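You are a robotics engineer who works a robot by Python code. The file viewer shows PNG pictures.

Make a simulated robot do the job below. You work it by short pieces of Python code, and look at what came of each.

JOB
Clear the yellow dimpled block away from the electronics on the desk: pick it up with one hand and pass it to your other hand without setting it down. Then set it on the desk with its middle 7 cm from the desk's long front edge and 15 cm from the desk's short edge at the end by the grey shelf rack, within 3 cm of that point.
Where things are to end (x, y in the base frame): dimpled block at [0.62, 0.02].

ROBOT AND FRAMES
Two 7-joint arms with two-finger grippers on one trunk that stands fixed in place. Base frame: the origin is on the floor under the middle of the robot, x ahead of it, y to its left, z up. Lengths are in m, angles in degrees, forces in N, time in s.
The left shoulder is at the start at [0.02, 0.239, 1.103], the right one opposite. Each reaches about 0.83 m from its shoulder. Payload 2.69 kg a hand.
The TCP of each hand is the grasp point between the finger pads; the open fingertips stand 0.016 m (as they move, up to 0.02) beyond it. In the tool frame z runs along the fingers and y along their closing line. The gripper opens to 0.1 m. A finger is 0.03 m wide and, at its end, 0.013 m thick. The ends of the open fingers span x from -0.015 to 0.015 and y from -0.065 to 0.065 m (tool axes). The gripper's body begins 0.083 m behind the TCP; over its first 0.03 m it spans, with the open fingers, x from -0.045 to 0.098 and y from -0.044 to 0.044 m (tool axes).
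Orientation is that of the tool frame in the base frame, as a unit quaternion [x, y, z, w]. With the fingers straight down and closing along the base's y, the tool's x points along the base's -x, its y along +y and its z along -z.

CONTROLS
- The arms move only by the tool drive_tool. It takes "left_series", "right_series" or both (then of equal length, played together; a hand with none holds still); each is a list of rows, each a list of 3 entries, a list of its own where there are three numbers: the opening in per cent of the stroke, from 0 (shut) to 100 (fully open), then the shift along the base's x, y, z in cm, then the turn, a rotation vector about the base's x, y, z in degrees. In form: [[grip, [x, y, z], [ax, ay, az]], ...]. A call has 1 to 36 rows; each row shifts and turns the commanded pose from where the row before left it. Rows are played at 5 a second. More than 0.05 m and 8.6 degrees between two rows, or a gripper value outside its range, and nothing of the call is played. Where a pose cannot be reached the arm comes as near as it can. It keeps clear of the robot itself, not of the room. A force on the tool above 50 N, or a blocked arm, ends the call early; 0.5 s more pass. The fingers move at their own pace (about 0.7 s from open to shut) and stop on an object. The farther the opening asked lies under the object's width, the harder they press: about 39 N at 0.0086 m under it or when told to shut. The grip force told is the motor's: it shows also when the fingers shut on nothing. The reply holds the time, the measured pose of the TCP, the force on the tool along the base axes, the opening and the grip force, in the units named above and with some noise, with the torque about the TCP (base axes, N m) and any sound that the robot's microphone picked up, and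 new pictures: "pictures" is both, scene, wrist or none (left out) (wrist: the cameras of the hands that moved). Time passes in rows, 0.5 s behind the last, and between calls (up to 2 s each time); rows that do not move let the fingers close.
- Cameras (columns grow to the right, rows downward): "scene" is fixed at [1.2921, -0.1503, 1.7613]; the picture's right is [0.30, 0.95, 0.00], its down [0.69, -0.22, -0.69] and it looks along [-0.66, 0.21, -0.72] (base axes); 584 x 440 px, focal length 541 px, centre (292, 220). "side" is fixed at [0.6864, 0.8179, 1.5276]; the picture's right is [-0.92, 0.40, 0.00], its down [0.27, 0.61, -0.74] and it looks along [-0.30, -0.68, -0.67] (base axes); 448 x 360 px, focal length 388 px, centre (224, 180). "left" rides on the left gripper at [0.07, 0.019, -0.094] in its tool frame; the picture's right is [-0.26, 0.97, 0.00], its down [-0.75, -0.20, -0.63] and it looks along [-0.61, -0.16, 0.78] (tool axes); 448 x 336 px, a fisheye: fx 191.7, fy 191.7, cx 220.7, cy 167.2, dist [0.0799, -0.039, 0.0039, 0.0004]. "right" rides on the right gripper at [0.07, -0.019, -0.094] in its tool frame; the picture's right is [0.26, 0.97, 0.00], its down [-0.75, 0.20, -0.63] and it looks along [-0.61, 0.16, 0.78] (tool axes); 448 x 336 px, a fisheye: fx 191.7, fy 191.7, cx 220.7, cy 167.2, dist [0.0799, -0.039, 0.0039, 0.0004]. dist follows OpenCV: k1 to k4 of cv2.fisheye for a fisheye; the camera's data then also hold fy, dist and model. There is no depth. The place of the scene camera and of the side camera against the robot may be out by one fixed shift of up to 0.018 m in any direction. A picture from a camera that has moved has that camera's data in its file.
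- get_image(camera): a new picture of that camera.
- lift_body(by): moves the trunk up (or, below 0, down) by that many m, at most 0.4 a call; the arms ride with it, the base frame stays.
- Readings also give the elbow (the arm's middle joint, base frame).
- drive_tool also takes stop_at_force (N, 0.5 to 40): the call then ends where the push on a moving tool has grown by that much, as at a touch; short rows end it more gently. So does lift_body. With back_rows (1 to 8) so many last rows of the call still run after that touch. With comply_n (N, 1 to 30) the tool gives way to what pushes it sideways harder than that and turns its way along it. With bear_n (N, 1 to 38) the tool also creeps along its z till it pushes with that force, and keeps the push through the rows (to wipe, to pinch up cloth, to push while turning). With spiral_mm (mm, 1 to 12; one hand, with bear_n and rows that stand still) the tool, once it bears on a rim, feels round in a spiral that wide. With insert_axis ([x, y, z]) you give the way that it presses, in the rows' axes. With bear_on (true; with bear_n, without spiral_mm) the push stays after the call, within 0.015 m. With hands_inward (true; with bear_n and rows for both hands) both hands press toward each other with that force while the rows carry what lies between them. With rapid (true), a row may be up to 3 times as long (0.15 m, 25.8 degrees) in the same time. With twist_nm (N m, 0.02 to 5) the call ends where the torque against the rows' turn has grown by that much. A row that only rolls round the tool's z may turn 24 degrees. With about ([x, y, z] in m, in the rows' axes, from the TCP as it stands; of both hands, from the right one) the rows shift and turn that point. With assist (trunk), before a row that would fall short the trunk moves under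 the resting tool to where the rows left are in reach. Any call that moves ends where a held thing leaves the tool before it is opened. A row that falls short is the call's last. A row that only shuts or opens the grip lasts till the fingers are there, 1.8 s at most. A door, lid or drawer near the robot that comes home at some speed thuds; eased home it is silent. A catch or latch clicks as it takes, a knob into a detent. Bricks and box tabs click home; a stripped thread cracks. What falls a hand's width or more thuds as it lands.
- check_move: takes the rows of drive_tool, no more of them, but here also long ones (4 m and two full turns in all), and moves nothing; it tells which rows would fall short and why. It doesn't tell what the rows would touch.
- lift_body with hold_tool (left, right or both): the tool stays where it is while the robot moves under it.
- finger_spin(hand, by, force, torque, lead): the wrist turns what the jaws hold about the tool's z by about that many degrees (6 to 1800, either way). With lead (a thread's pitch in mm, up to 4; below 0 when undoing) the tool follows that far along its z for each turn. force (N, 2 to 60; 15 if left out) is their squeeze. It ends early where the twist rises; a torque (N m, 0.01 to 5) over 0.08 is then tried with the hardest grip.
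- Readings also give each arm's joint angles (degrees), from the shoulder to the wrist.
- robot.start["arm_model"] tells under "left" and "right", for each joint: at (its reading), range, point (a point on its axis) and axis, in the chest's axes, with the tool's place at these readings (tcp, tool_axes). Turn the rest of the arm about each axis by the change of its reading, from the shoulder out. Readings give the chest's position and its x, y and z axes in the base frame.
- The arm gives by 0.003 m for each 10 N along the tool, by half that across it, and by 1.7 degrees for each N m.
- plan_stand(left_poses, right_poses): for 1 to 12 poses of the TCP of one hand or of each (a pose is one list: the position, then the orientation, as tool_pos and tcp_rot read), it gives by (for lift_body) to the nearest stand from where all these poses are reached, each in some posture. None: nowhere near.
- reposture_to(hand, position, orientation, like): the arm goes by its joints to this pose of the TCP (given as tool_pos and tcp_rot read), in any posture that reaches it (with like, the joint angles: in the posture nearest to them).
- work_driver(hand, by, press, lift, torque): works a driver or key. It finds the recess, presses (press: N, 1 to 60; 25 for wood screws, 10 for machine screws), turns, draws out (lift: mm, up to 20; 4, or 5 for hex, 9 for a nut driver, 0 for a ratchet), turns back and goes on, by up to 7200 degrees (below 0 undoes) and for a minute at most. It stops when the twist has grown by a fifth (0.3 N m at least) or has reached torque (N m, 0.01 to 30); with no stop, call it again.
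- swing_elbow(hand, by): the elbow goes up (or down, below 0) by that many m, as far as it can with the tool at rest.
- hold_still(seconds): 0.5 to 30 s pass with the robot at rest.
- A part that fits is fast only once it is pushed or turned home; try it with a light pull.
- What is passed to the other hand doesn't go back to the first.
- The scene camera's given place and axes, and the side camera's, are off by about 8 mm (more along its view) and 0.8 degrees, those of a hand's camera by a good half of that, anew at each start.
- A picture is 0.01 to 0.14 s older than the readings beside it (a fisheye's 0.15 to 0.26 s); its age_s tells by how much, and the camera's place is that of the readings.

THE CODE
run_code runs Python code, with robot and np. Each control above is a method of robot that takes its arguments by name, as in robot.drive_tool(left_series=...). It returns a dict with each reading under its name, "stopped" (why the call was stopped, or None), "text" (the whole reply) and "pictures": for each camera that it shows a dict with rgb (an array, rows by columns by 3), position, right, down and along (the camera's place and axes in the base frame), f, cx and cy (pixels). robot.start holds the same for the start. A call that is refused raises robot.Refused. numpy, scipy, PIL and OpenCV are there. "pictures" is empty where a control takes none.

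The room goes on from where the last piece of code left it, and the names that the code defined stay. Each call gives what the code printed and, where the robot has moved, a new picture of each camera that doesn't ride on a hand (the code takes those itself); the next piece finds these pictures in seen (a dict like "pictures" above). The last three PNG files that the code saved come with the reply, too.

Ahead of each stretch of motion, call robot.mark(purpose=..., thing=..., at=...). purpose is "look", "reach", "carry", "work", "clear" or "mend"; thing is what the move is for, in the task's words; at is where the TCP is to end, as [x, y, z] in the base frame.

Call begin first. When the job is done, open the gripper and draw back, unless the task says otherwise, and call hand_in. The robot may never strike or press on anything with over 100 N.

Request:
begin()

```text
The code runs in /workdir/runs/start0.
time_s: 0.0
left_tool_pos: [0.3425, 0.4033, 1.0599]
left_tcp_rot: [0.0, 1.0, 0.0, 0.0]
left_ft_force: [0.1, -0.4, 0.8]
left_ft_torque: [0.0, 0.02, -0.05]
left_opening: 0.1
left_grip_force: 0.0
left_joint angles: [168.4, -0.9, -32.9, 115.5, 9.4, -54.8, -37.6]
left_elbow: [0.1089, 0.2493, 1.414]
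right_tool_pos: [0.3595, 0.0652, 1.0079]
right_tcp_rot: [0.0, 1.0, -0.001, 0.0]
right_ft_force: [0.1, 0.0, 0.0]
right_ft_torque: [-0.01, 0.04, -0.03]
right_opening: 0.1001
right_grip_force: 0.0
right_joint angles: [118.7, 3.5, 81.3, 96.9, 117.1, 80.8, -91.1]
right_elbow: [0.3044, -0.2277, 1.2542]
trunk travel left (down, up): [-0.329, 0.361]
chest position: [0.0192, 0.0001, 1.1017]
chest axes: [[0.9999, -0.0001, -0.0172], [0.0001, 1.0, -0.0001], [0.0172, 0.0001, 0.9999]]
at 0 s; pictures: scene, side
```

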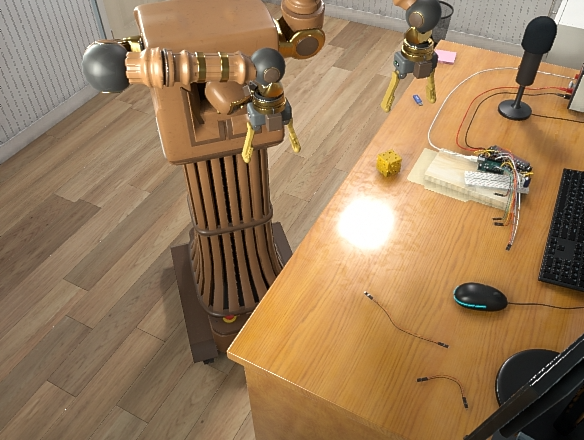

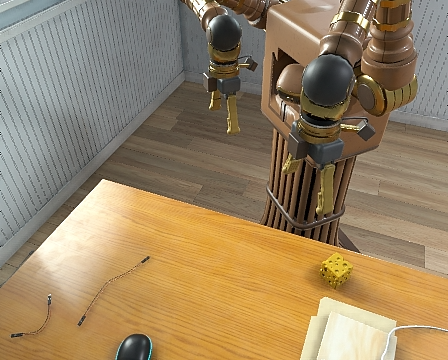

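```python
from PIL import Image
import json
print({k:(v if k not in('pictures','text') else None) for k,v in robot.start.items()})
P={}
for c in ['scene','side','left','right']:
    r=robot.get_image(camera=c)
    p=r['pictures'][c];P[c]=p
    print(c,{k:v for k,v in p.items() if k!='rgb'})
    im=Image.fromarray(p['rgb']);im.resize((im.width*2,im.height*2),Image.LANCZOS).save(c+'0.png')
```

```text
{'stopped': None, 'text': None, 'time_s': 0.0, 'left_tool_pos': [0.3425, 0.4033, 1.0599], 'left_tcp_rot': [0.0, 1.0, 0.0, 0.0], 'left_ft_force': [0.1, -0.4, 0.8], 'left_ft_torque': [0.0, 0.02, -0.05], 'left_opening': 0.1, 'left_grip_force': 0.0, 'left_joint angles': [168.4, -0.9, -32.9, 115.5, 9.4, -54.8, -37.6], 'left_elbow': [0.1089, 0.2493, 1.414], 'right_tool_pos': [0.3595, 0.0652, 1.0079], 'right_tcp_rot': [0.0, 1.0, -0.001, 0.0], 'right_ft_force': [0.1, 0.0, 0.0], 'right_ft_torque': [-0.01, 0.04, -0.03], 'right_opening': 0.1001, 'right_grip_force': 0.0, 'right_joint angles': [118.7, 3.5, 81.3, 96.9, 117.1, 80.8, -91.1], 'right_elbow': [0.3044, -0.2277, 1.2542], 'trunk travel left (down, up)': [-0.329, 0.361], 'chest position': [0.0192, 0.0001, 1.1017], 'chest axes': [[0.9999, -0.0001, -0.0172], [0.0001, 1.0, -0.0001], [0.0172, 0.0001, 0.9999]], 'pictures': None, 'arm_model': {'left': {'at': [168.39, -0.9, -32.91, 115.45, 9.37, -54.85, -37.59], 'range': [[-66.0, 170.0], [-23.0, 147.0], [-147.0, 147.0], [2.0, 144.0], [-164.0, 164.0], [-115.0, 115.0], [-172.0, 172.0]], 'point': [[0.001, 0.1697, 0.0005], [0.001, 0.2387, 0.0005], [0.0188, 0.2372, 0.0955], [0.0849, 0.2498, 0.313], [0.1638, 0.3036, 0.2845], [0.2989, 0.4043, 0.1723], [0.3007, 0.4041, 0.1173]], 'axis': [[0.0, -1.0, -0.0001], [-0.9829, 0.0, 0.1844], [-0.1843, 0.0157, -0.9827], [-0.5316, 0.8394, 0.1131], [-0.6672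, -0.4973, 0.5545], [0.6095, -0.7924, 0.0227], [-0.0341, 0.0024, 0.9994]], 'slides': [False, False, False, False, False, False, False], 'tcp': [0.3059, 0.4038, -0.0326], 'tool_axes': [[-0.9994, 0.0001, -0.0341], [0.0002, 1.0, -0.0024], [0.0341, -0.0024, -0.9994]]}, 'right': {'at': [118.75, 3.52, 81.27, 96.85, 117.09, 80.82, -91.06], 'range': [[-66.0, 170.0], [-23.0, 147.0], [-147.0, 147.0], [2.0, 144.0], [-164.0, 164.0], [-115.0, 115.0], [-172.0, 172.0]], 'point': [[0.001, -0.1699, 0.0004], [0.001, -0.2389, 0.0004], [0.0848, -0.2448, 0.0483], [0.2842, -0.2295, 0.157], [0.3123, -0.1338, 0.156], [0.3171, 0.0659, 0.1236], [0.319, 0.0658, 0.0686]], 'axis': [[0.0, -1.0, -0.0001], [0.496, 0.0001, -0.8683], [0.8667, -0.0614, 0.4951], [-0.4822, 0.1514, 0.8629], [0.0236, 0.9868, -0.16], [-0.9993, 0.0184, -0.0338], [0.0338, -0.0012, -0.9994]], 'slides': [False, False, False, False, False, False, False], 'tcp': [0.3241, 0.0656, -0.0813], 'tool_axes': [[-0.9994, 0.0, -0.0338], [0.0001, 1.0, -0.0012], [0.0338, -0.0012, -0.9994]]}}}
scene {'position': array([ 1.2921, -0.1503,  1.7613]), 'right': array([0.3025, 0.9532, 0.    ]), 'down': array([ 0.6874, -0.2181, -0.6928]), 'along': array([-0.6603,  0.2095, -0.7211]), 'f': 541.0, 'cx': 292.0, 'cy': 220.0, 'age_s': 0.052}
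side {'position': array([0.6864, 0.8179, 1.5276]), 'right': array([-0.9169,  0.3991,  0.    ]), 'down': array([ 0.2665,  0.6122, -0.7445]), 'along': array([-0.2971, -0.6826, -0.6677]), 'f': 387.8, 'cx': 224.0, 'cy': 180.0, 'age_s': 0.044}
left {'position': array([0.2718, 0.4219, 1.1535]), 'right': array([ 0.2565,  0.9665, -0.0024]), 'down': array([ 0.7515, -0.1979,  0.6293]), 'along': array([ 0.6078, -0.1632, -0.7772]), 'f': 191.7, 'cx': 220.7, 'cy': 167.2, 'fy': 191.7, 'dist': array([ 0.0799, -0.039 ,  0.0039,  0.0004]), 'model': 'fisheye', 'age_s': 0.218}
right {'position': array([0.2896, 0.0477, 1.1032]), 'right': array([-2.594e-01,  9.658e-01, -2.000e-04]), 'down': array([0.7509, 0.2018, 0.6288]), 'along': array([ 0.6073,  0.163 , -0.7776]), 'f': 191.7, 'cx': 220.7, 'cy': 167.2, 'fy': 191.7, 'dist': array([ 0.0799, -0.039 ,  0.0039,  0.0004]), 'model': 'fisheye', 'age_s': 0.226}
at 0 s; pictures: side0.png, left0.png, right0.png
```

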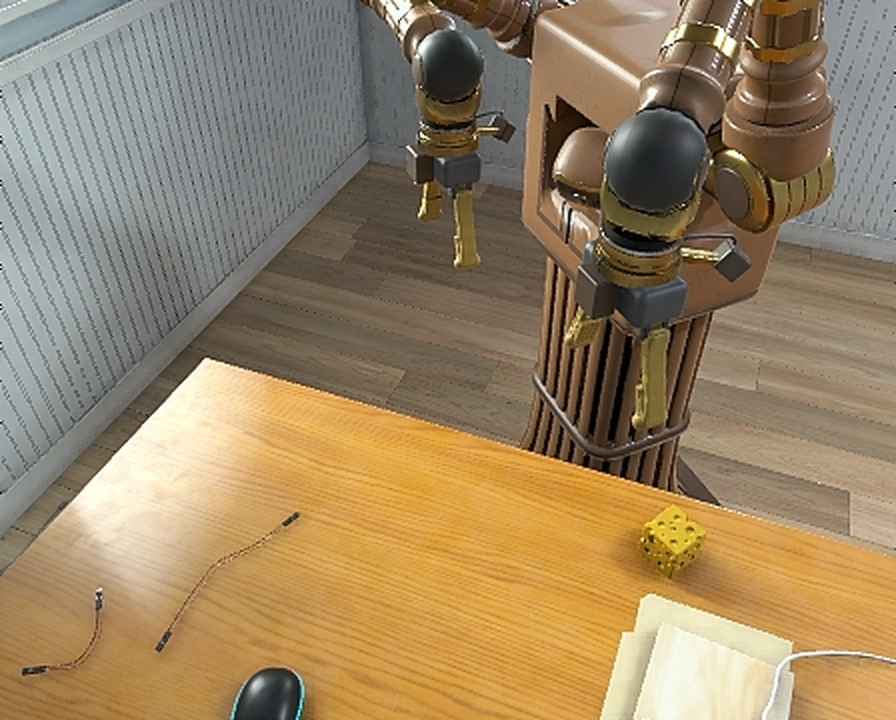

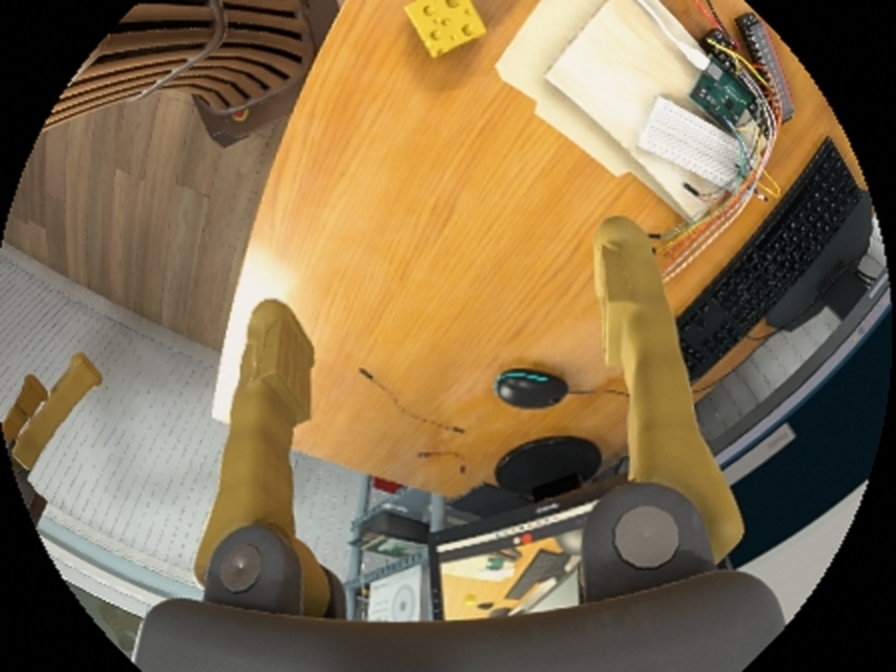

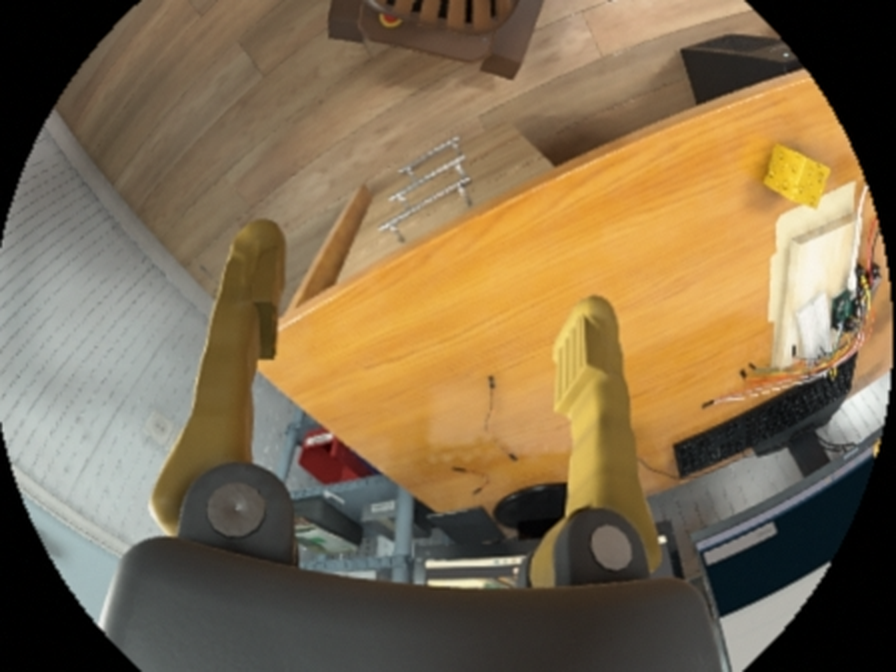

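```python
import cv2
from scipy.spatial.transform import Rotation as R
def ray(p,u,v):
    if p.get('model')=='fisheye':
        K=np.array([[p['f'],0,p['cx']],[0,p['fy'],p['cy']],[0,0,1]])
        xd=(u-p['cx'])/p['f'];yd=(v-p['cy'])/p['fy'];td=np.hypot(xd,yd);t=td;k=p['dist']
        for i in range(30):
            t-= (t*(1+k[0]*t**2+k[1]*t**4+k[2]*t**6+k[3]*t**8)-td)/(1+3*k[0]*t**2+5*k[1]*t**4+7*k[2]*t**6+9*k[3]*t**8)
        d=np.array([np.sin(t)*xd/td,np.sin(t)*yd/td,np.cos(t)])
    else: d=np.array([(u-p['cx'])/p['f'],(v-p['cy'])/p['f'],1])
    d=d[0]*np.array(p['right'])+d[1]*np.array(p['down'])+d[2]*np.array(p['along'])
    return np.array(p['position']),d/np.linalg.norm(d)
def proj(p,X):
    d=np.array(X)-p['position'];x,y,z=d@p['right'],d@p['down'],d@p['along']
    if p.get('model')=='fisheye':
        r=np.hypot(x,y);t=np.arctan2(r,z);k=p['dist'];td=t*(1+k[0]*t**2+k[1]*t**4+k[2]*t**6+k[3]*t**8)
        return np.array([p['cx']+p['f']*td*x/r,p['cy']+p['fy']*td*y/r])
    return np.array([p['cx']+p['f']*x/z,p['cy']+p['f']*y/z])
def tri(obs):
    A=np.zeros((3,3));b=np.zeros(3);rs=[ray(*o) for o in obs]
    for o,d in rs:
        M=np.eye(3)-np.outer(d,d);A+=M;b+=M@o
    X=np.linalg.solve(A,b)
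    return X,[round(float(np.linalg.norm(np.cross(X-o,d))),4) for o,d in rs]
def onz(p,u,v,z):
    o,d=ray(p,u,v);return o+d*(z-o[2])/d[2]
def crop(p,u,v,h,s):
    im=Image.fromarray(p['rgb']).crop((u-h,v-h,u+h,v+h));return im.resize((2*h*s,2*h*s),Image.BICUBIC)
def sheet(ims,name,n=2):
    w,h=ims[0].size;S=Image.new('RGB',(w*n,h*((len(ims)+n-1)//n)))
    for i,m in enumerate(ims):S.paste(m,(w*(i%n),h*(i//n)))
    S.save(name)
sheet([crop(P['scene'],389,163,25,10),crop(P['side'],336,270,25,10),crop(P['left'],222,20,25,10),crop(P['right'],398,88,25,10)],'blk.png')
im=Image.fromarray(P['scene']['rgb']);im.resize((im.width*2,im.height*2),Image.LANCZOS).save('scene0.png')
print('corner',tri([(P['scene'],228,352),(P['side'],103,179.5)]))
print('blk',tri([(P['scene'],389,163),(P['side'],336,270),(P['left'],222,10),(P['right'],398,88)]))
```

```text
corner (array([ 0.68293789, -0.10529044,  0.75664416]), [0.0119, 0.0119])
blk (array([0.23920558, 0.44436015, 0.76902626]), [0.0269, 0.0093, 0.0132, 0.0083])
at 0 s; pictures: blk.png, scene0.png
```

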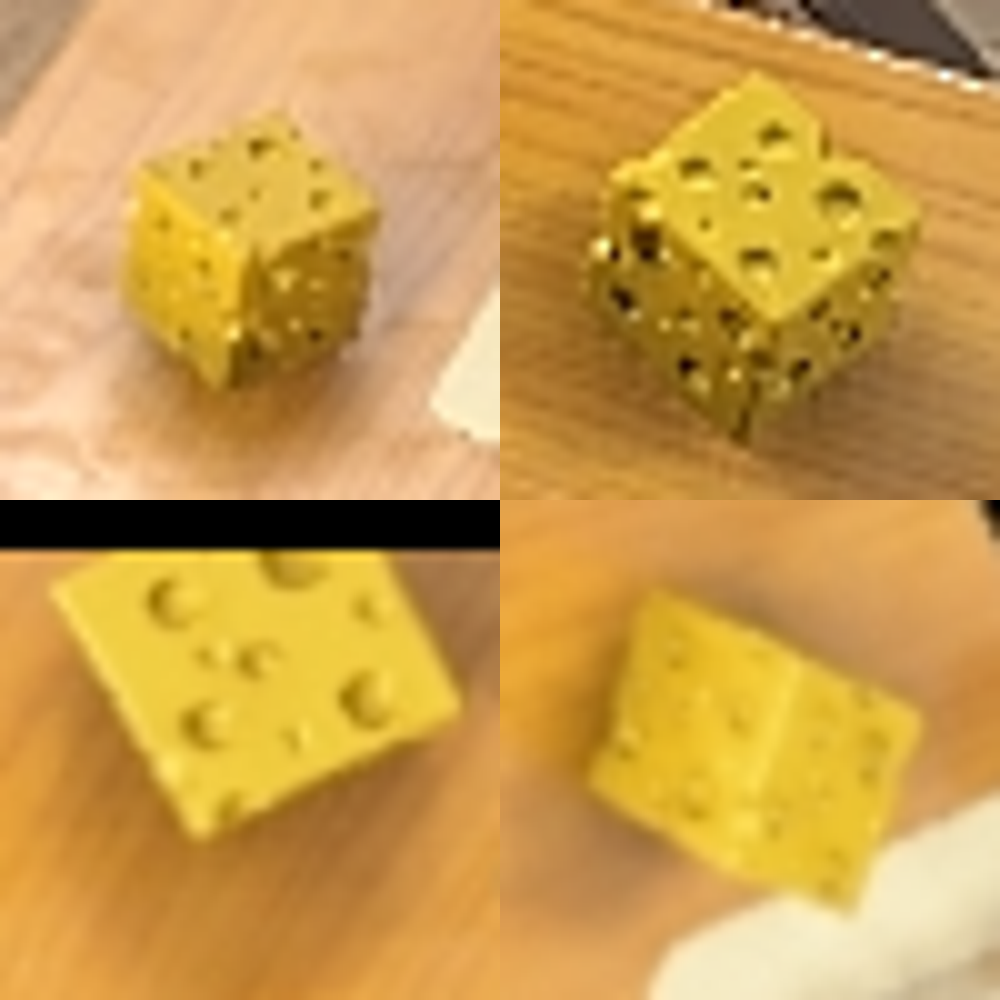

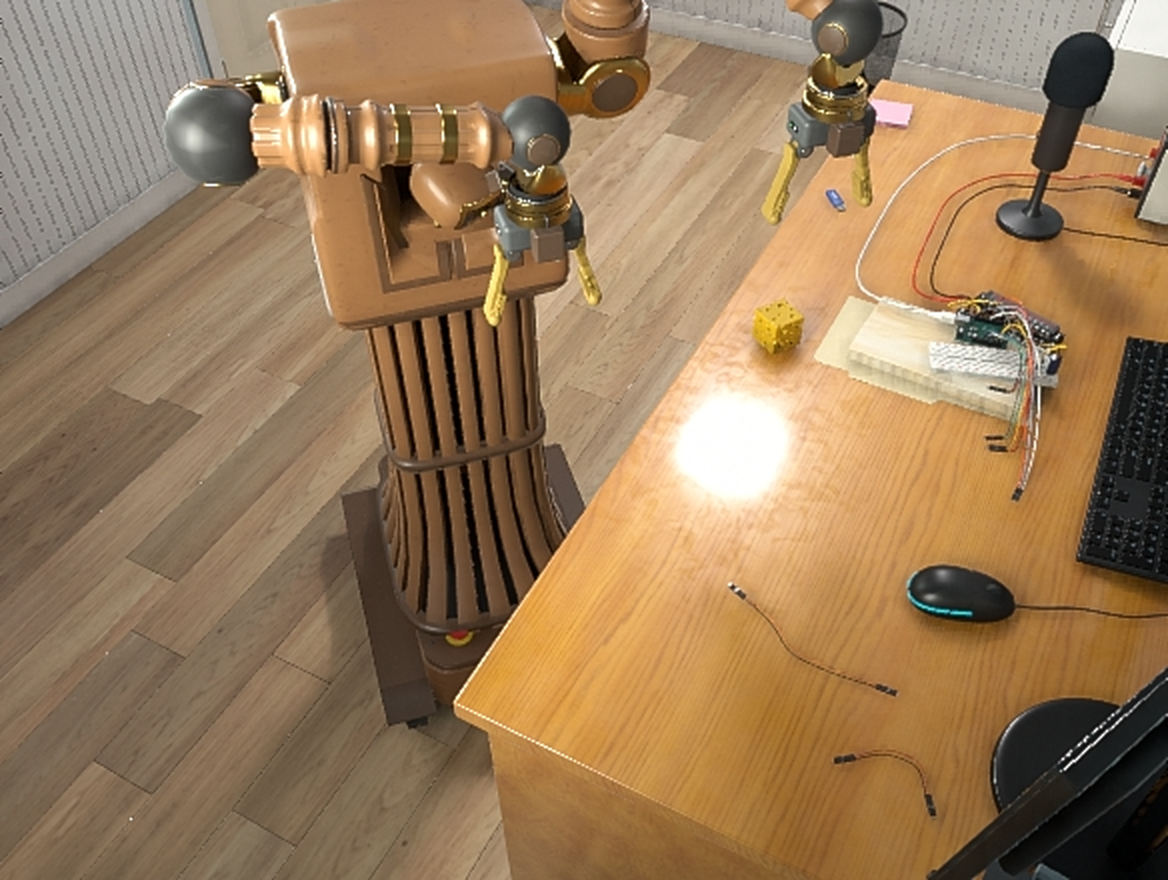

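```python
sheet([crop(P['scene'],228,352,25,8),crop(P['side'],103,180,25,8),crop(P['left'],110,208,25,8),
crop(P['scene'],366,294,25,8),crop(P['side'],147,258,25,8),crop(P['left'],182,186,25,8),
crop(P['scene'],445,345,25,8),crop(P['side'],81,322,25,8),crop(P['left'],229,215,25,8)],'a.png',3)
sheet([crop(P['scene'],415,170,25,8),crop(P['side'],322,310,25,8),crop(P['left'],260,40,25,8),
crop(P['right'],395,120,25,8),crop(P['right'],246,210,25,8),crop(P['scene'],272,150,40,5),
crop(P['scene'],410,100,40,5),crop(P['side'],224,115,40,5),crop(P['side'],306,190,40,5)],'b.png',3)
```

```text
at 0 s; pictures: a.png, b.png
```

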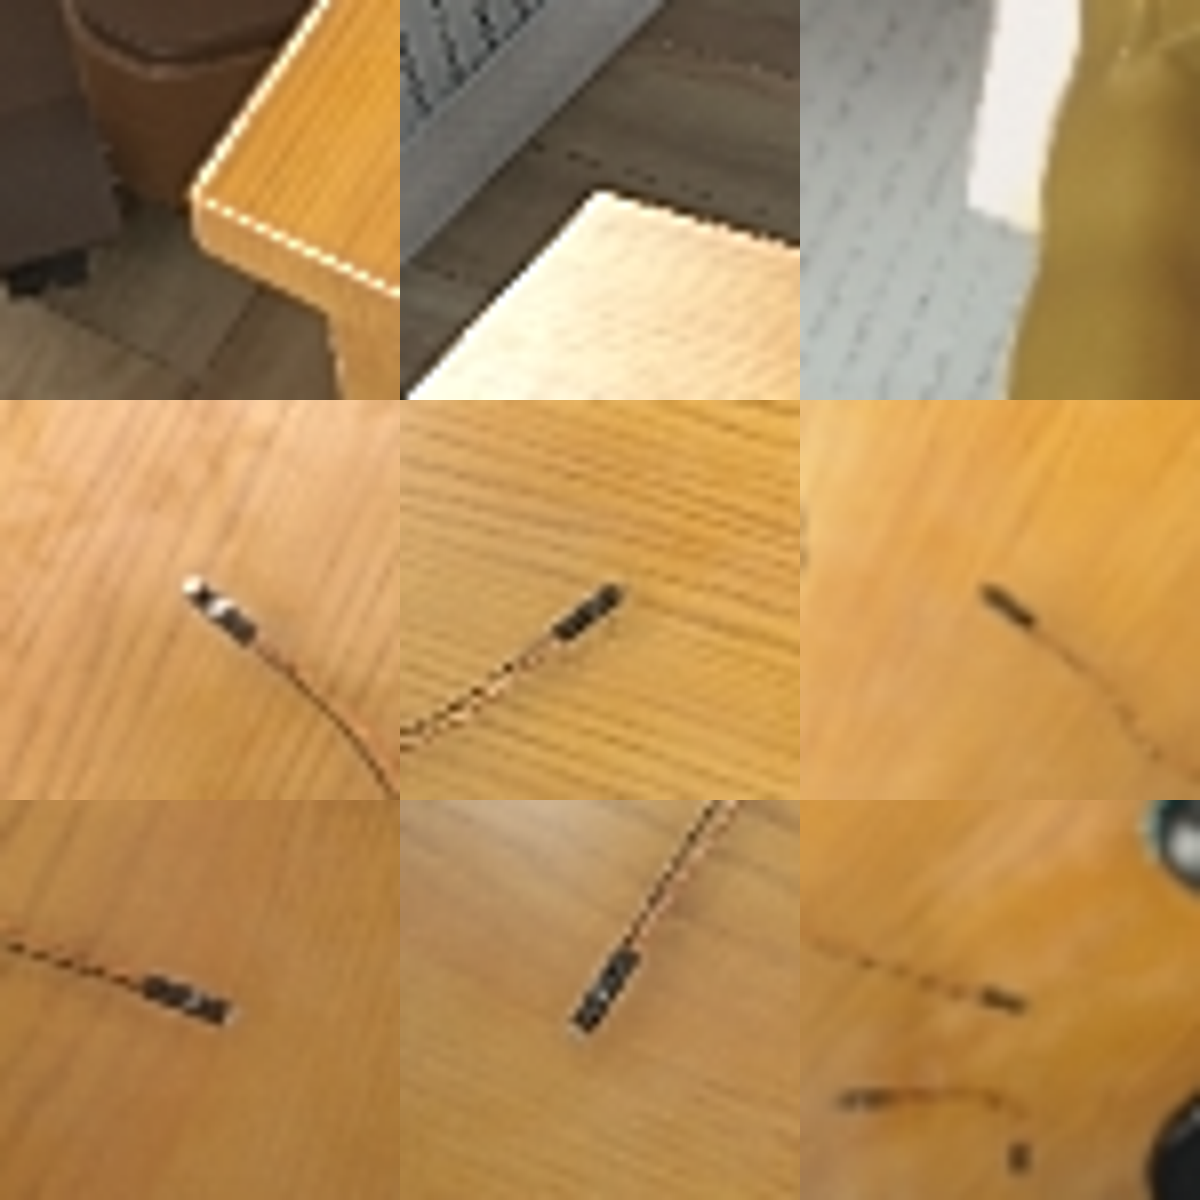

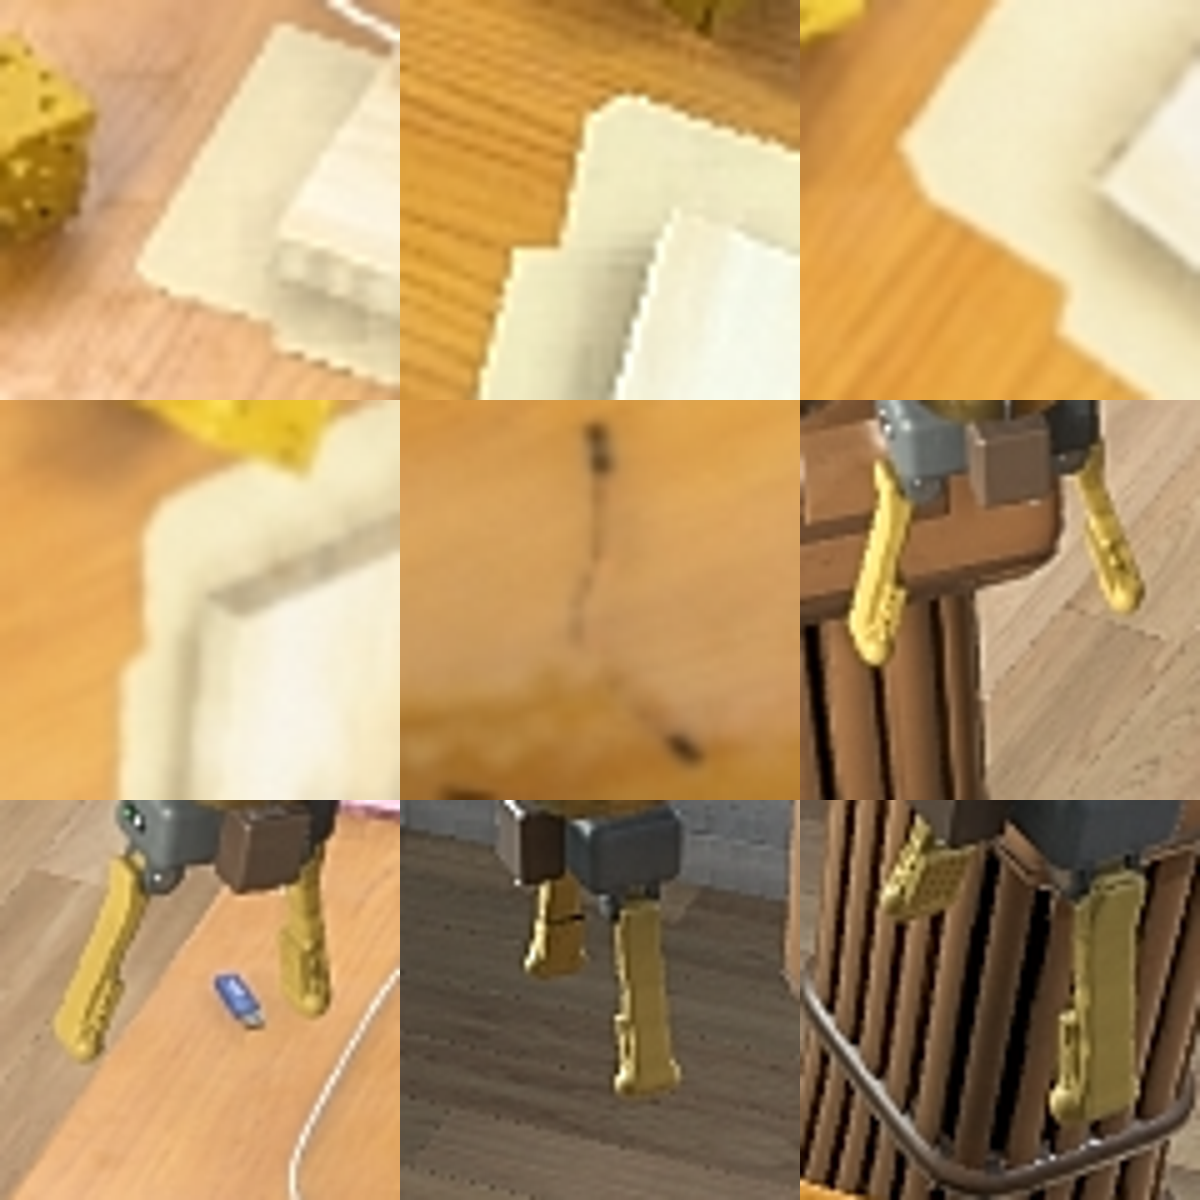

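```python
from scipy.optimize import least_squares
def px(u,v,h,s,x,y): 
    W=2*h*s; return np.array([u-h+(x%W)/s,v-h+(y%W)/s])
obs=[]
def add(c,u,v,h,s,d):
    for k,(x,y) in d.items(): obs.append((c,k,px(u,v,h,s,x,y)))
add('scene',389,163,25,10,dict(A=(137,165),B=(245,252),C=(382,208),D=(280,112),a=(122,288),b=(222,392),c=(357,338)))
add('side',336,270,25,10,dict(A=(755,72),B=(608,175),C=(775,320),D=(924,215),c=(742,444)))
add('left',222,20,25,10,dict(A=(50,590),B=(198,842),C=(464,708)))
add('right',398,88,25,10,dict(A=(800,660),C=(855,914),D=(924,718),a=(655,588),b=(588,780)))
add('scene',228,352,25,8,dict(K=(194,195)));add('side',103,180,25,8,dict(K=(600,190)));add('left',110,208,25,8,dict(K=(968,205)))
add('scene',366,294,25,8,dict(w1=(220,610)));add('side',147,258,25,8,dict(w1=(588,613)));add('left',182,186,25,8,dict(w1=(1008,607)))
add('scene',445,345,25,8,dict(w2=(187,1000)));add('side',81,322,25,8,dict(w2=(605,990)));add('left',229,215,25,8,dict(w2=(1003,999)))
add('right',246,210,25,8,dict(w1=(598,448),w2=(683,747)))
add('scene',415,170,25,8,dict(p1=(135,268),p2=(275,345),q=(280,235)))
add('side',322,310,25,8,dict(p1=(622,92),p2=(513,250),q=(678,207)))
add('left',260,40,25,8,dict(p1=(900,148),p2=(1058,330),q=(1100,185)))
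add('right',395,120,25,8,dict(p1=(160,503),p2=(124,668),q=(238,617)))
add('scene',272,150,40,5,dict(Rm=(873,655),Rp=(1124,603)))
add('scene',410,100,40,5,dict(Lm=(80,1048),Lp=(305,1005)))
add('side',224,115,40,5,dict(Rm=(553,970),Rp=(648,1088)))
add('side',306,190,40,5,dict(Lm=(920,912),Lp=(1092,1112)))
s0=robot.start
fixed={}
for n,h in (('R','right'),('L','left')):
    for m,sg in (('m',-1),('p',1)): fixed[n+m]=np.array(s0[h+'_tool_pos'])+[0,sg*0.0575,-0.013]
cams=['scene','side','left','right']
def adj(p,e):
    q=dict(p);Rm=R.from_rotvec(e[3:6])
    q['position']=p['position']+e[:3]
    for k in('right','down','along'):q[k]=Rm.apply(p[k])
    return q
def pts(x):
    zt,bx,by,yaw,w,l,h=x[24:31];d=dict(fixed)
    e1=np.array([np.cos(yaw),np.sin(yaw),0]);e2=np.array([-np.sin(yaw),np.cos(yaw),0]);c=np.array([bx,by,zt])
    for k,(i,j) in dict(A=(-1,-1),B=(1,-1),C=(1,1),D=(-1,1)).items():
        d[k.lower()]=c+i*e1*w/2+j*e2*l/2;d[k]=d[k.lower()]+[0,0,h]
    for i,(k,dz) in enumerate([('K',0),('w1',.002),('w2',.002),('p1',0),('p2',0)]): d[k]=np.array([x[31+2*i],x[32+2*i],zt+dz])
    d['q']=x[41:44]
    return d
def res(x):
    d=pts(x);C={c:adj(P[c],x[6*i:6*i+6]) for i,c in enumerate(cams)};r=[]
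    for c,k,uv in obs: r+=list((proj(C[c],d[k])-uv)/(1.5 if k in fixed else 0.5))
    for i in range(4):
        r+=list(x[6*i:6*i+3]/(0.01 if i<2 else 0.003));r+=list(x[6*i+3:6*i+6]/np.radians(0.6 if i<2 else 0.35))
    return np.array(r)
x0=np.r_[np.zeros(24),0.75,0.24,0.44,0.7,.05,.05,.05,.68,-.1,.7,.1,.8,.1,.26,.5,.3,.55,.3,.55,.77]
S=least_squares(res,x0);x=S.x
np.set_printoptions(precision=4,suppress=True,linewidth=150)
sd=np.sqrt(np.diag(np.linalg.inv(S.jac.T@S.jac)))
print(S.cost,len(S.fun));print(x[:24].reshape(4,6));print(x[24:31],np.degrees(x[27]),sd[24:31]);print(x[31:])
C={c:adj(P[c],x[6*i:6*i+6]) for i,c in enumerate(cams)};zt=x[24]
K=pts(x)['K'];F=onz(C['scene'],440,40.5,zt);Sx=onz(C['scene'],400,436,zt);F2=onz(C['side'],448,274,zt);S2=onz(C['side'],0,287,zt)
for X in(F,F2,Sx,S2):print(X,np.degrees(np.arctan2(*(X-K)[1::-1])))
ef=(F-K)/np.linalg.norm(F-K);es=np.array([ef[1],-ef[0],0]);print('target',K+.15*ef+.07*es)
```

```text
21.16647815548827 126
[[-0.0089 -0.0086  0.0103 -0.0128  0.004   0.0103]
 [-0.0048 -0.006   0.0042  0.0023 -0.0012  0.0009]
 [ 0.0018 -0.0011 -0.001   0.001  -0.0021 -0.    ]
 [ 0.0004  0.0009  0.0027  0.0064 -0.0063  0.0017]]
[0.7537 0.2368 0.4339 0.2222 0.0482 0.0487 0.0486] 12.733237447001873 [0.0024 0.0019 0.0016 0.0093 0.0006 0.0006 0.0008]
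[ 0.6705 -0.1297  0.6289  0.2109  0.7955  0.3121  0.2869  0.469   0.3391  0.4974  0.3027  0.5116  0.7711]
[-0.3895  0.9272  0.7537] 135.08328226231353
[-0.015   0.5351  0.7537] 135.8800930777928
[0.9447 0.1428 0.7537] 44.82597626404994
[0.9555 0.1517 0.7537] 44.636111060943506
target [0.6137 0.0258 0.7537]
at 0 s; pictures: none, as the robot has not moved
```

```python
AM=s0['arm_model'];cp=np.array(s0['chest position']);ca=np.array(s0['chest axes']).T
def fk(h,q):
    m=AM[h];T=np.eye(4);js=[]
    for i in range(7):
        p=np.array(m['point'][i]);a=np.array(m['axis'][i]);a/=np.linalg.norm(a)
        js.append(cp+ca@(T[:3,:3]@p+T[:3,3]))
        Rm=R.from_rotvec(a*np.radians(q[i]-m['at'][i])).as_matrix();U=np.eye(4);U[:3,:3]=Rm;U[:3,3]=p-Rm@p;T=T@U
    return cp+ca@(T[:3,:3]@np.array(m['tcp'])+T[:3,3]),R.from_matrix(ca@T[:3,:3]@np.array(m['tool_axes']).T),js
def ik(h,p,Rt,q0):
    rg=np.array(AM[h]['range'])
    def f(q):
        a,b,_=fk(h,q);return np.r_[(a-p)*1000,np.degrees((b*Rt.inv()).as_rotvec())*3,(q-q0)*0.02]
    s=least_squares(f,np.clip(q0,rg[:,0]+.1,rg[:,1]-.1),bounds=(rg[:,0],rg[:,1]));return s.x,np.linalg.norm(s.fun[:6])
D=R.from_quat([0,1,0,0])
def down(yaw): return R.from_euler('z',yaw,degrees=True)*D
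def side(yaw,pitch,camup):
    r=R.from_euler('z',yaw,degrees=True)*R.from_euler('y',-(90-pitch),degrees=True)*D
    return r*R.from_euler('z',180,degrees=True) if camup else r
def pose(r,h): return np.array(r[h+'_tool_pos']),R.from_quat(r[h+'_tcp_rot'])
def walk(h,q,ps,n=8):
    for (a,ra),(b,rb) in zip(ps[:-1],ps[1:]):
        rv=(rb*ra.inv()).as_rotvec();em=0
        for t in np.linspace(0,1,n+1)[1:]:
            q,e=ik(h,a+(np.array(b)-a)*t,R.from_rotvec(rv*t)*ra,q);em=max(e,em)
        print(' turn',round(np.degrees(np.linalg.norm(rv))),q.round(0),round(em,2),'elbow',fk(h,q)[2][3])
def longrows(ps,g=100): return [[g,list((np.array(b)-a)*100),list(np.degrees((rb*ra.inv()).as_rotvec()))] for (a,ra),(b,rb) in zip(ps[:-1],ps[1:])]
H=np.array([0.42,0.17,0.93])
for cu in(0,1):
    rr=side(65,12,cu)
    ps=[pose(s0,'right'),(H-0.09*rr.apply([0,0,1]),rr),(H,rr),(np.array([.615,.019,.776]),side(45,12,cu))]
    print('camup',cu);walk('right',np.array(AM['right']['at']),ps)
    print(robot.check_move(right_series=longrows(ps))['text'])
ps=[pose(s0,'left'),(np.array([.237,.434,.87]),down(12.7)),(np.array([.237,.434,.785]),down(12.7)),(H+[0,0,.01],down(-25))]
walk('left',np.array(AM['left']['at']),ps);print(robot.check_move(left_series=longrows(ps[:3]))['text'])
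```

```text
camup 0
 turn 98 [ 81.  32.  77. 126. -10.  31. -92.] 0.01 elbow [ 0.304  -0.385   1.0484]
 turn 0 [ 78.  17.  79. 109.  -9.  29. -91.] 0.0 elbow [ 0.3295 -0.3047  1.0326]
 turn 20 [ 48.  19. 109.  68. -37.   2. -90.] 0.01 elbow [ 0.2593 -0.3163  0.8981]
every row is in reach
camup 1
 turn 131 [ 46.  29. 114. 126.  27.  37.  29.] 0.05 elbow [ 0.2394 -0.3716  0.9043]
 turn 0 [ 48.  14. 111. 109.  24.  34.  27.] 0.0 elbow [ 0.265  -0.2925  0.8972]
 turn 20 [ 46.  18. 112.  68.  24.   2.  26.] 0.0 elbow [ 0.255  -0.3137  0.8921]
every row is in reach
 turn 13 [153.  19. -38. 135.  12. -13. -41.] 0.0 elbow [0.1753 0.3614 1.3586]
 turn 0 [139.  31. -30. 131.  12.   1. -41.] 0.0 elbow [0.2168 0.4167 1.288 ]
 turn 38 [149. -13.   2. 109.  16. -40. -28.] 0.0 elbow [0.2077 0.1655 1.3557]
every row is in reach
at 0 s; pictures: scene, side
```

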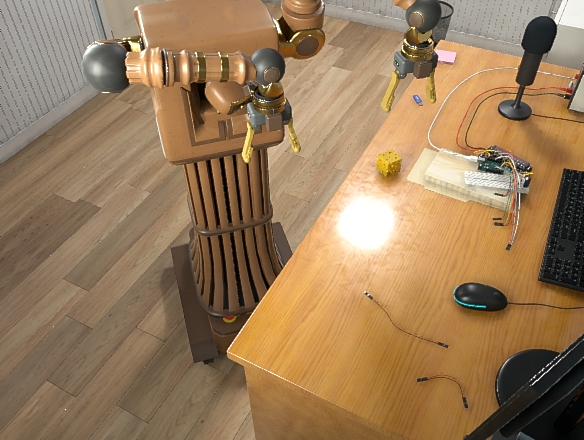

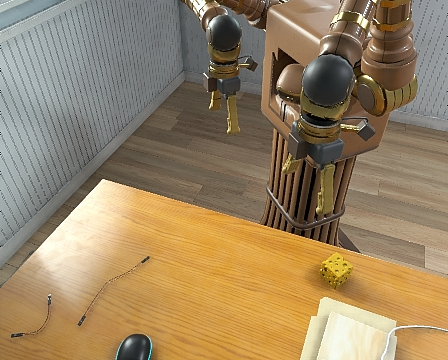

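```python
from scipy.special import comb
cmd={h:pose(s0,h) for h in('left','right')}
def ease(t): return 0.3*t+0.7*(3*t*t-2*t**3)
def path(h,ctrl,rot,n,g0,g1=None,rspan=(0,1)):
    p0,r0=cmd[h];cs=np.array([p0]+[np.array(c,float) for c in ctrl]);m=len(cs)-1
    g1=g0 if g1 is None else g1
    rv=(rot*r0.inv()).as_rotvec();rows=[];pp=p0;fp=0
    for i in range(1,n+1):
        t=ease(i/n);p=sum(comb(m,k)*t**k*(1-t)**(m-k)*cs[k] for k in range(m+1))
        f=ease(np.clip((i/n-rspan[0])/(rspan[1]-rspan[0]),0,1))
        rows.append([float(g0+(g1-g0)*min(1,2*i/n)),[float(v) for v in (p-pp)*100],[float(v) for v in np.degrees(rv*(f-fp))]]);pp=p;fp=f
    return rows
def go(left=None,right=None,**k):
    a={}
    if left:a['left_series']=left
    if right:a['right_series']=right
    r=robot.drive_tool(**a,**k)
    for h,rows in(('left',left),('right',right)):
        if rows:
            if r['stopped']:cmd[h]=pose(r,h)
            else:
                p,q=cmd[h]
                for w in rows:p=p+np.array(w[1])/100;q=R.from_rotvec(np.radians(w[2]))*q
                cmd[h]=(p,q)
    print(r['text']);return r
def save(p,name,s=2):
    im=Image.fromarray(p['rgb']);im.resize((im.width*s,im.height*s),Image.LANCZOS).save(name)
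robot.mark(purpose='reach',thing='yellow dimpled block',at=[0.237,0.434,0.785])
r=go(left=path('left',[[.237,.434,.98],[.237,.434,.865]],down(12.7),10,100,80),pictures='wrist')
L1=robot.get_image(camera='left')['pictures']['left'];save(L1,'l1.png',3)
d=pts(x);c1=adj(L1,x[12:18])
print({k:proj(c1,d[k])*3 for k in 'ABCDabcd'})
```

```text
time_s: 3.3
left_tool_pos: [0.2337, 0.4335, 0.8629]
left_tcp_rot: [-0.108, 0.994, -0.003, -0.002]
left_ft_force: [0.5, 0.3, 0.3]
left_ft_torque: [0.01, -0.02, -0.01]
left_opening: 0.0799
left_grip_force: 0.0
left_joint angles: [155.6, 21.5, -40.2, 137.8, 8.7, -9.8, -40.9]
left_elbow: [0.1638, 0.3749, 1.3598]
right_tool_pos: [0.3597, 0.065, 1.0082]
right_tcp_rot: [0.0, 1.0, -0.001, -0.001]
right_ft_force: [-0.1, -0.8, 0.7]
right_ft_torque: [0.02, 0.02, 0.05]
right_opening: 0.1001
right_grip_force: 0.1
right_joint angles: [118.7, 3.7, 81.2, 97.0, 117.1, 80.8, -91.1]
right_elbow: [0.3043, -0.2309, 1.2545]
left joints allow a turn about the tool's z of: [200.0, -270.0]
trunk travel left (down, up): [-0.329, 0.361]
chest position: [0.0189, -0.0, 1.1017]
chest axes: [[0.9999, -0.0001, -0.0172], [0.0001, 1.0, 0.0], [0.0172, 0.0, 0.9999]]
{'A': array([563.968 , 309.0583]), 'B': array([615.7414, 445.7551]), 'C': array([764.664 , 412.4348]), 'D': array([733.9214, 264.6135]), 'a': array([584.8225, 262.2987]), 'b': array([624.5   , 377.5839]), 'c': array([746.3923, 348.6706]), 'd': array([719.0709, 226.6602])}
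at 3 s; pictures: scene, side, l1.png
```

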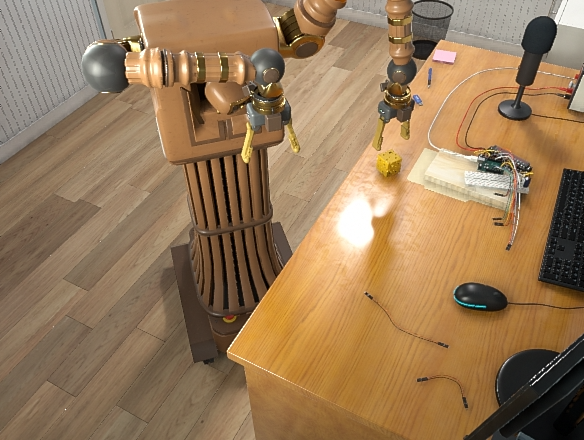

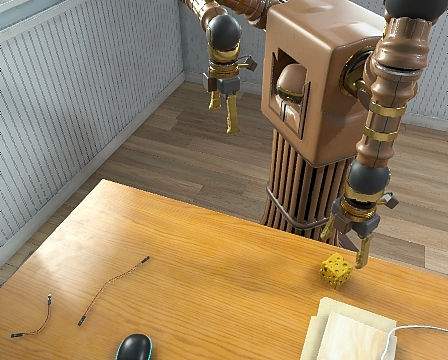

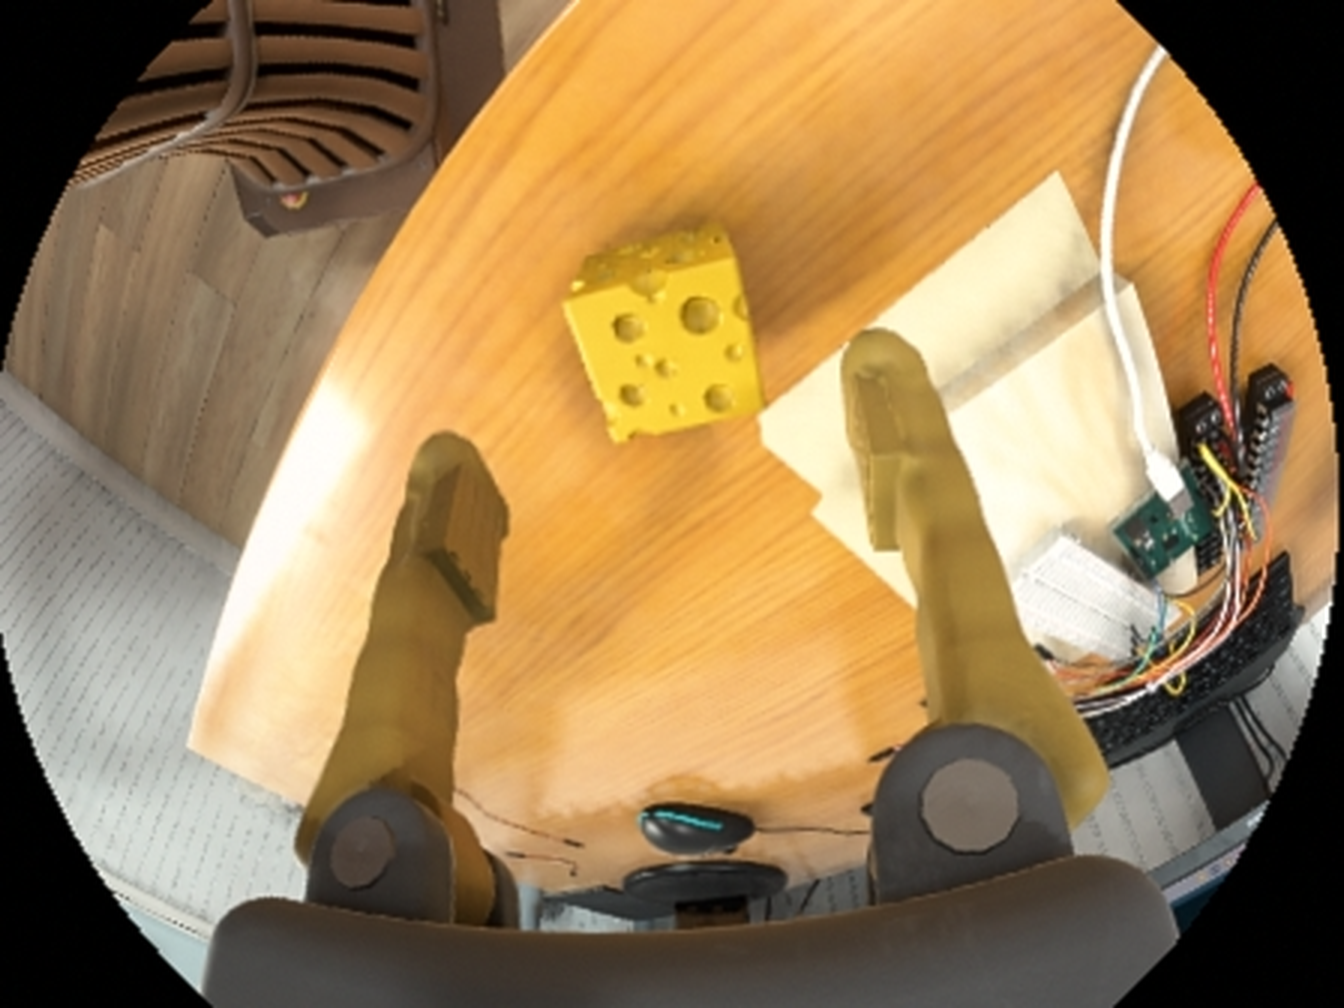

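```python
print(L1['position']-down(12.7).apply([0.07,0.019,-0.094]))
robot.mark(purpose='reach',thing='yellow dimpled block',at=[0.2365,0.434,0.785])
Z=[0,0,0]
r=go(left=path('left',[[.2365,.434,.785]],down(12.7),7,80)+[[30,Z,Z]])
L2=robot.get_image(camera='left')['pictures']['left'];save(L2,'l2.png',3)
```

```text
[0.2345 0.4335 0.8643]
time_s: 5.8
left_tool_pos: [0.2353, 0.4338, 0.7844]
left_tcp_rot: [-0.111, 0.994, -0.003, 0.002]
left_ft_force: [0.5, -0.8, 1.9]
left_ft_torque: [0.02, 0.04, 0.03]
left_opening: 0.0499
left_grip_force: 39.1
left_joint angles: [141.7, 33.5, -32.9, 133.7, 7.8, 3.4, -40.5]
left_elbow: [0.2017, 0.4278, 1.2922]
right_tool_pos: [0.3596, 0.0651, 1.0082]
right_tcp_rot: [0.0, 1.0, -0.001, -0.001]
right_ft_force: [0.4, 0.2, -0.5]
right_ft_torque: [0.02, -0.03, 0.01]
right_opening: 0.1001
right_grip_force: 0.0
right_joint angles: [118.7, 3.7, 81.2, 97.0, 117.1, 80.8, -91.1]
right_elbow: [0.3043, -0.2309, 1.2545]
left joints allow a turn about the tool's z of: [230.0, -290.0]
trunk travel left (down, up): [-0.329, 0.361]
chest position: [0.0188, 0.0001, 1.1017]
chest axes: [[0.9999, -0.0001, -0.0171], [0.0001, 1.0, -0.0001], [0.0171, 0.0001, 0.9999]]
at 6 s; pictures: scene, side, l2.png
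```

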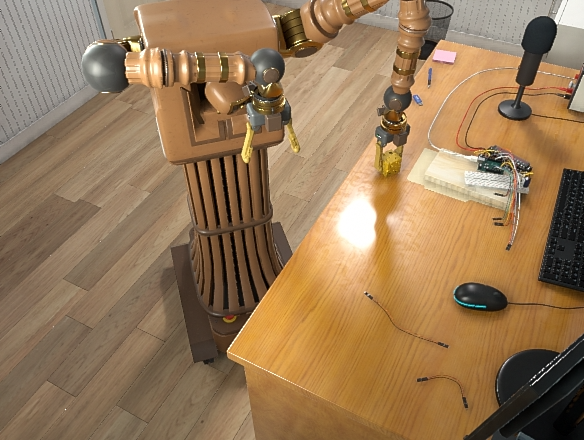

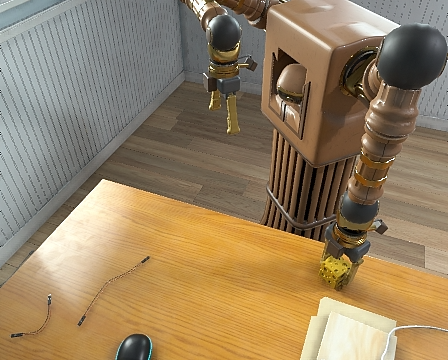

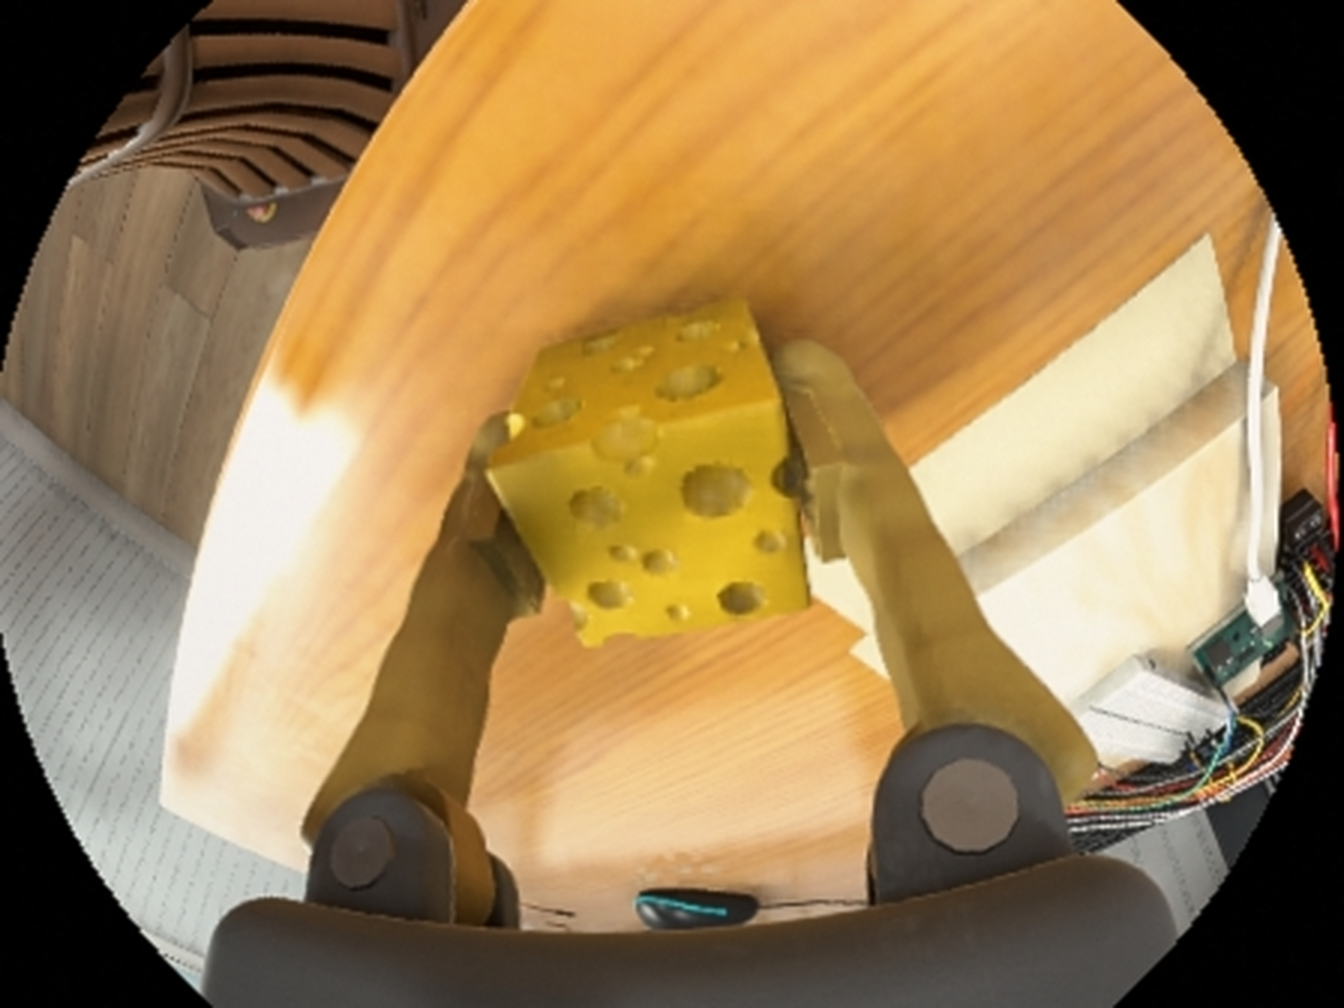

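```python
from scipy.spatial import cKDTree
def box(x,y,z,s=0.005): return np.stack(np.meshgrid(*[np.linspace(a,b,int((b-a)/s)+2) for a,b in(x,y,z)]),-1).reshape(-1,3)
def hand(op):
    ps=[box((-.045,.098),(-.044,.044),(-.125,-.083)),box((-.047,.047),(-.047,.047),(-.25,-.125),.008)]
    for z in np.linspace(-.083,.02,22):
        t=(z+.083)/.103;yi=.022*(1-t)+op/2*t;yo=.046*(1-t)+(op/2+.015)*t
        b=box((-.015,.015),(yi,yo),(z,z));ps+=[b,b*[1,-1,1]]
    return np.vstack(ps)
def play(h,rows,st=None):
    p,q=st or cmd[h];o=[]
    for w in rows:p=p+np.array(w[1])/100;q=R.from_rotvec(np.radians(w[2]))*q;o.append((p,q))
    return o
def clr(a,b,oa,ob): return cKDTree(a[1].apply(hand(oa))+a[0]).query(b[1].apply(hand(ob))+b[0])[0].min()
H=np.array([0.45,0.20,0.89]);YAW=58;PIT=8
rr=side(YAW,PIT,1);ap=rr.apply([0,0,1]);HL=H+[0,0,.007];HR=H+[0,0,.002];pre=HR-0.085*ap
Lr=path('left',[[.2365,.434,.92],[.30,.37,.90],HL],down(YAW-90),24,30,rspan=(0.1,1))
Rr=path('right',[pre-0.05*ap+[0,0,.02],pre],rr,24,100,85)
print(robot.check_move(left_series=Lr,right_series=Rr)['text'])
print([round(clr(a,b,.05,.1),3) for a,b in zip(play('left',Lr),play('right',Rr))])
print(max(np.linalg.norm(w[2]) for w in Rr))
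for o in(.085,.05):print(clr((HL,down(YAW-90)),(HR,rr),.05,o),clr((HL,down(YAW-90)),(HR,rr),.075,o))
ex=[[85,list(ap*8.5/4),Z]]*4
print(robot.check_move(left_series=Lr+[[30,Z,Z]]*4,right_series=Rr+ex)['text'])
print(np.array([p-0.205*q.apply([0,0,1]) for p,q in play('right',Rr)])[::3])
```

```text
every row is in reach
[np.float64(0.272), np.float64(0.27), np.float64(0.268), np.float64(0.265), np.float64(0.26), np.float64(0.255), np.float64(0.25), np.float64(0.244), np.float64(0.238), np.float64(0.231), np.float64(0.223), np.float64(0.212), np.float64(0.2), np.float64(0.185), np.float64(0.169), np.float64(0.143), np.float64(0.117), np.float64(0.093), np.float64(0.073), np.float64(0.057), np.float64(0.044), np.float64(0.036), np.float64(0.037), np.float64(0.04)]
7.700566473234021
0.01458659391222202 0.01296002162608425
0.008307512236944894 0.008024383588609402
every row is in reach
[[ 0.3628  0.0614  1.2104]
 [ 0.3779  0.0382  1.1948]
 [ 0.3925  0.0026  1.1648]
 [ 0.396  -0.036   1.1198]
 [ 0.3832 -0.0651  1.0651]
 [ 0.3576 -0.0754  1.0112]
 [ 0.3288 -0.0675  0.9682]
 [ 0.3063 -0.0517  0.9413]]
at 6 s; pictures: scene, side
```

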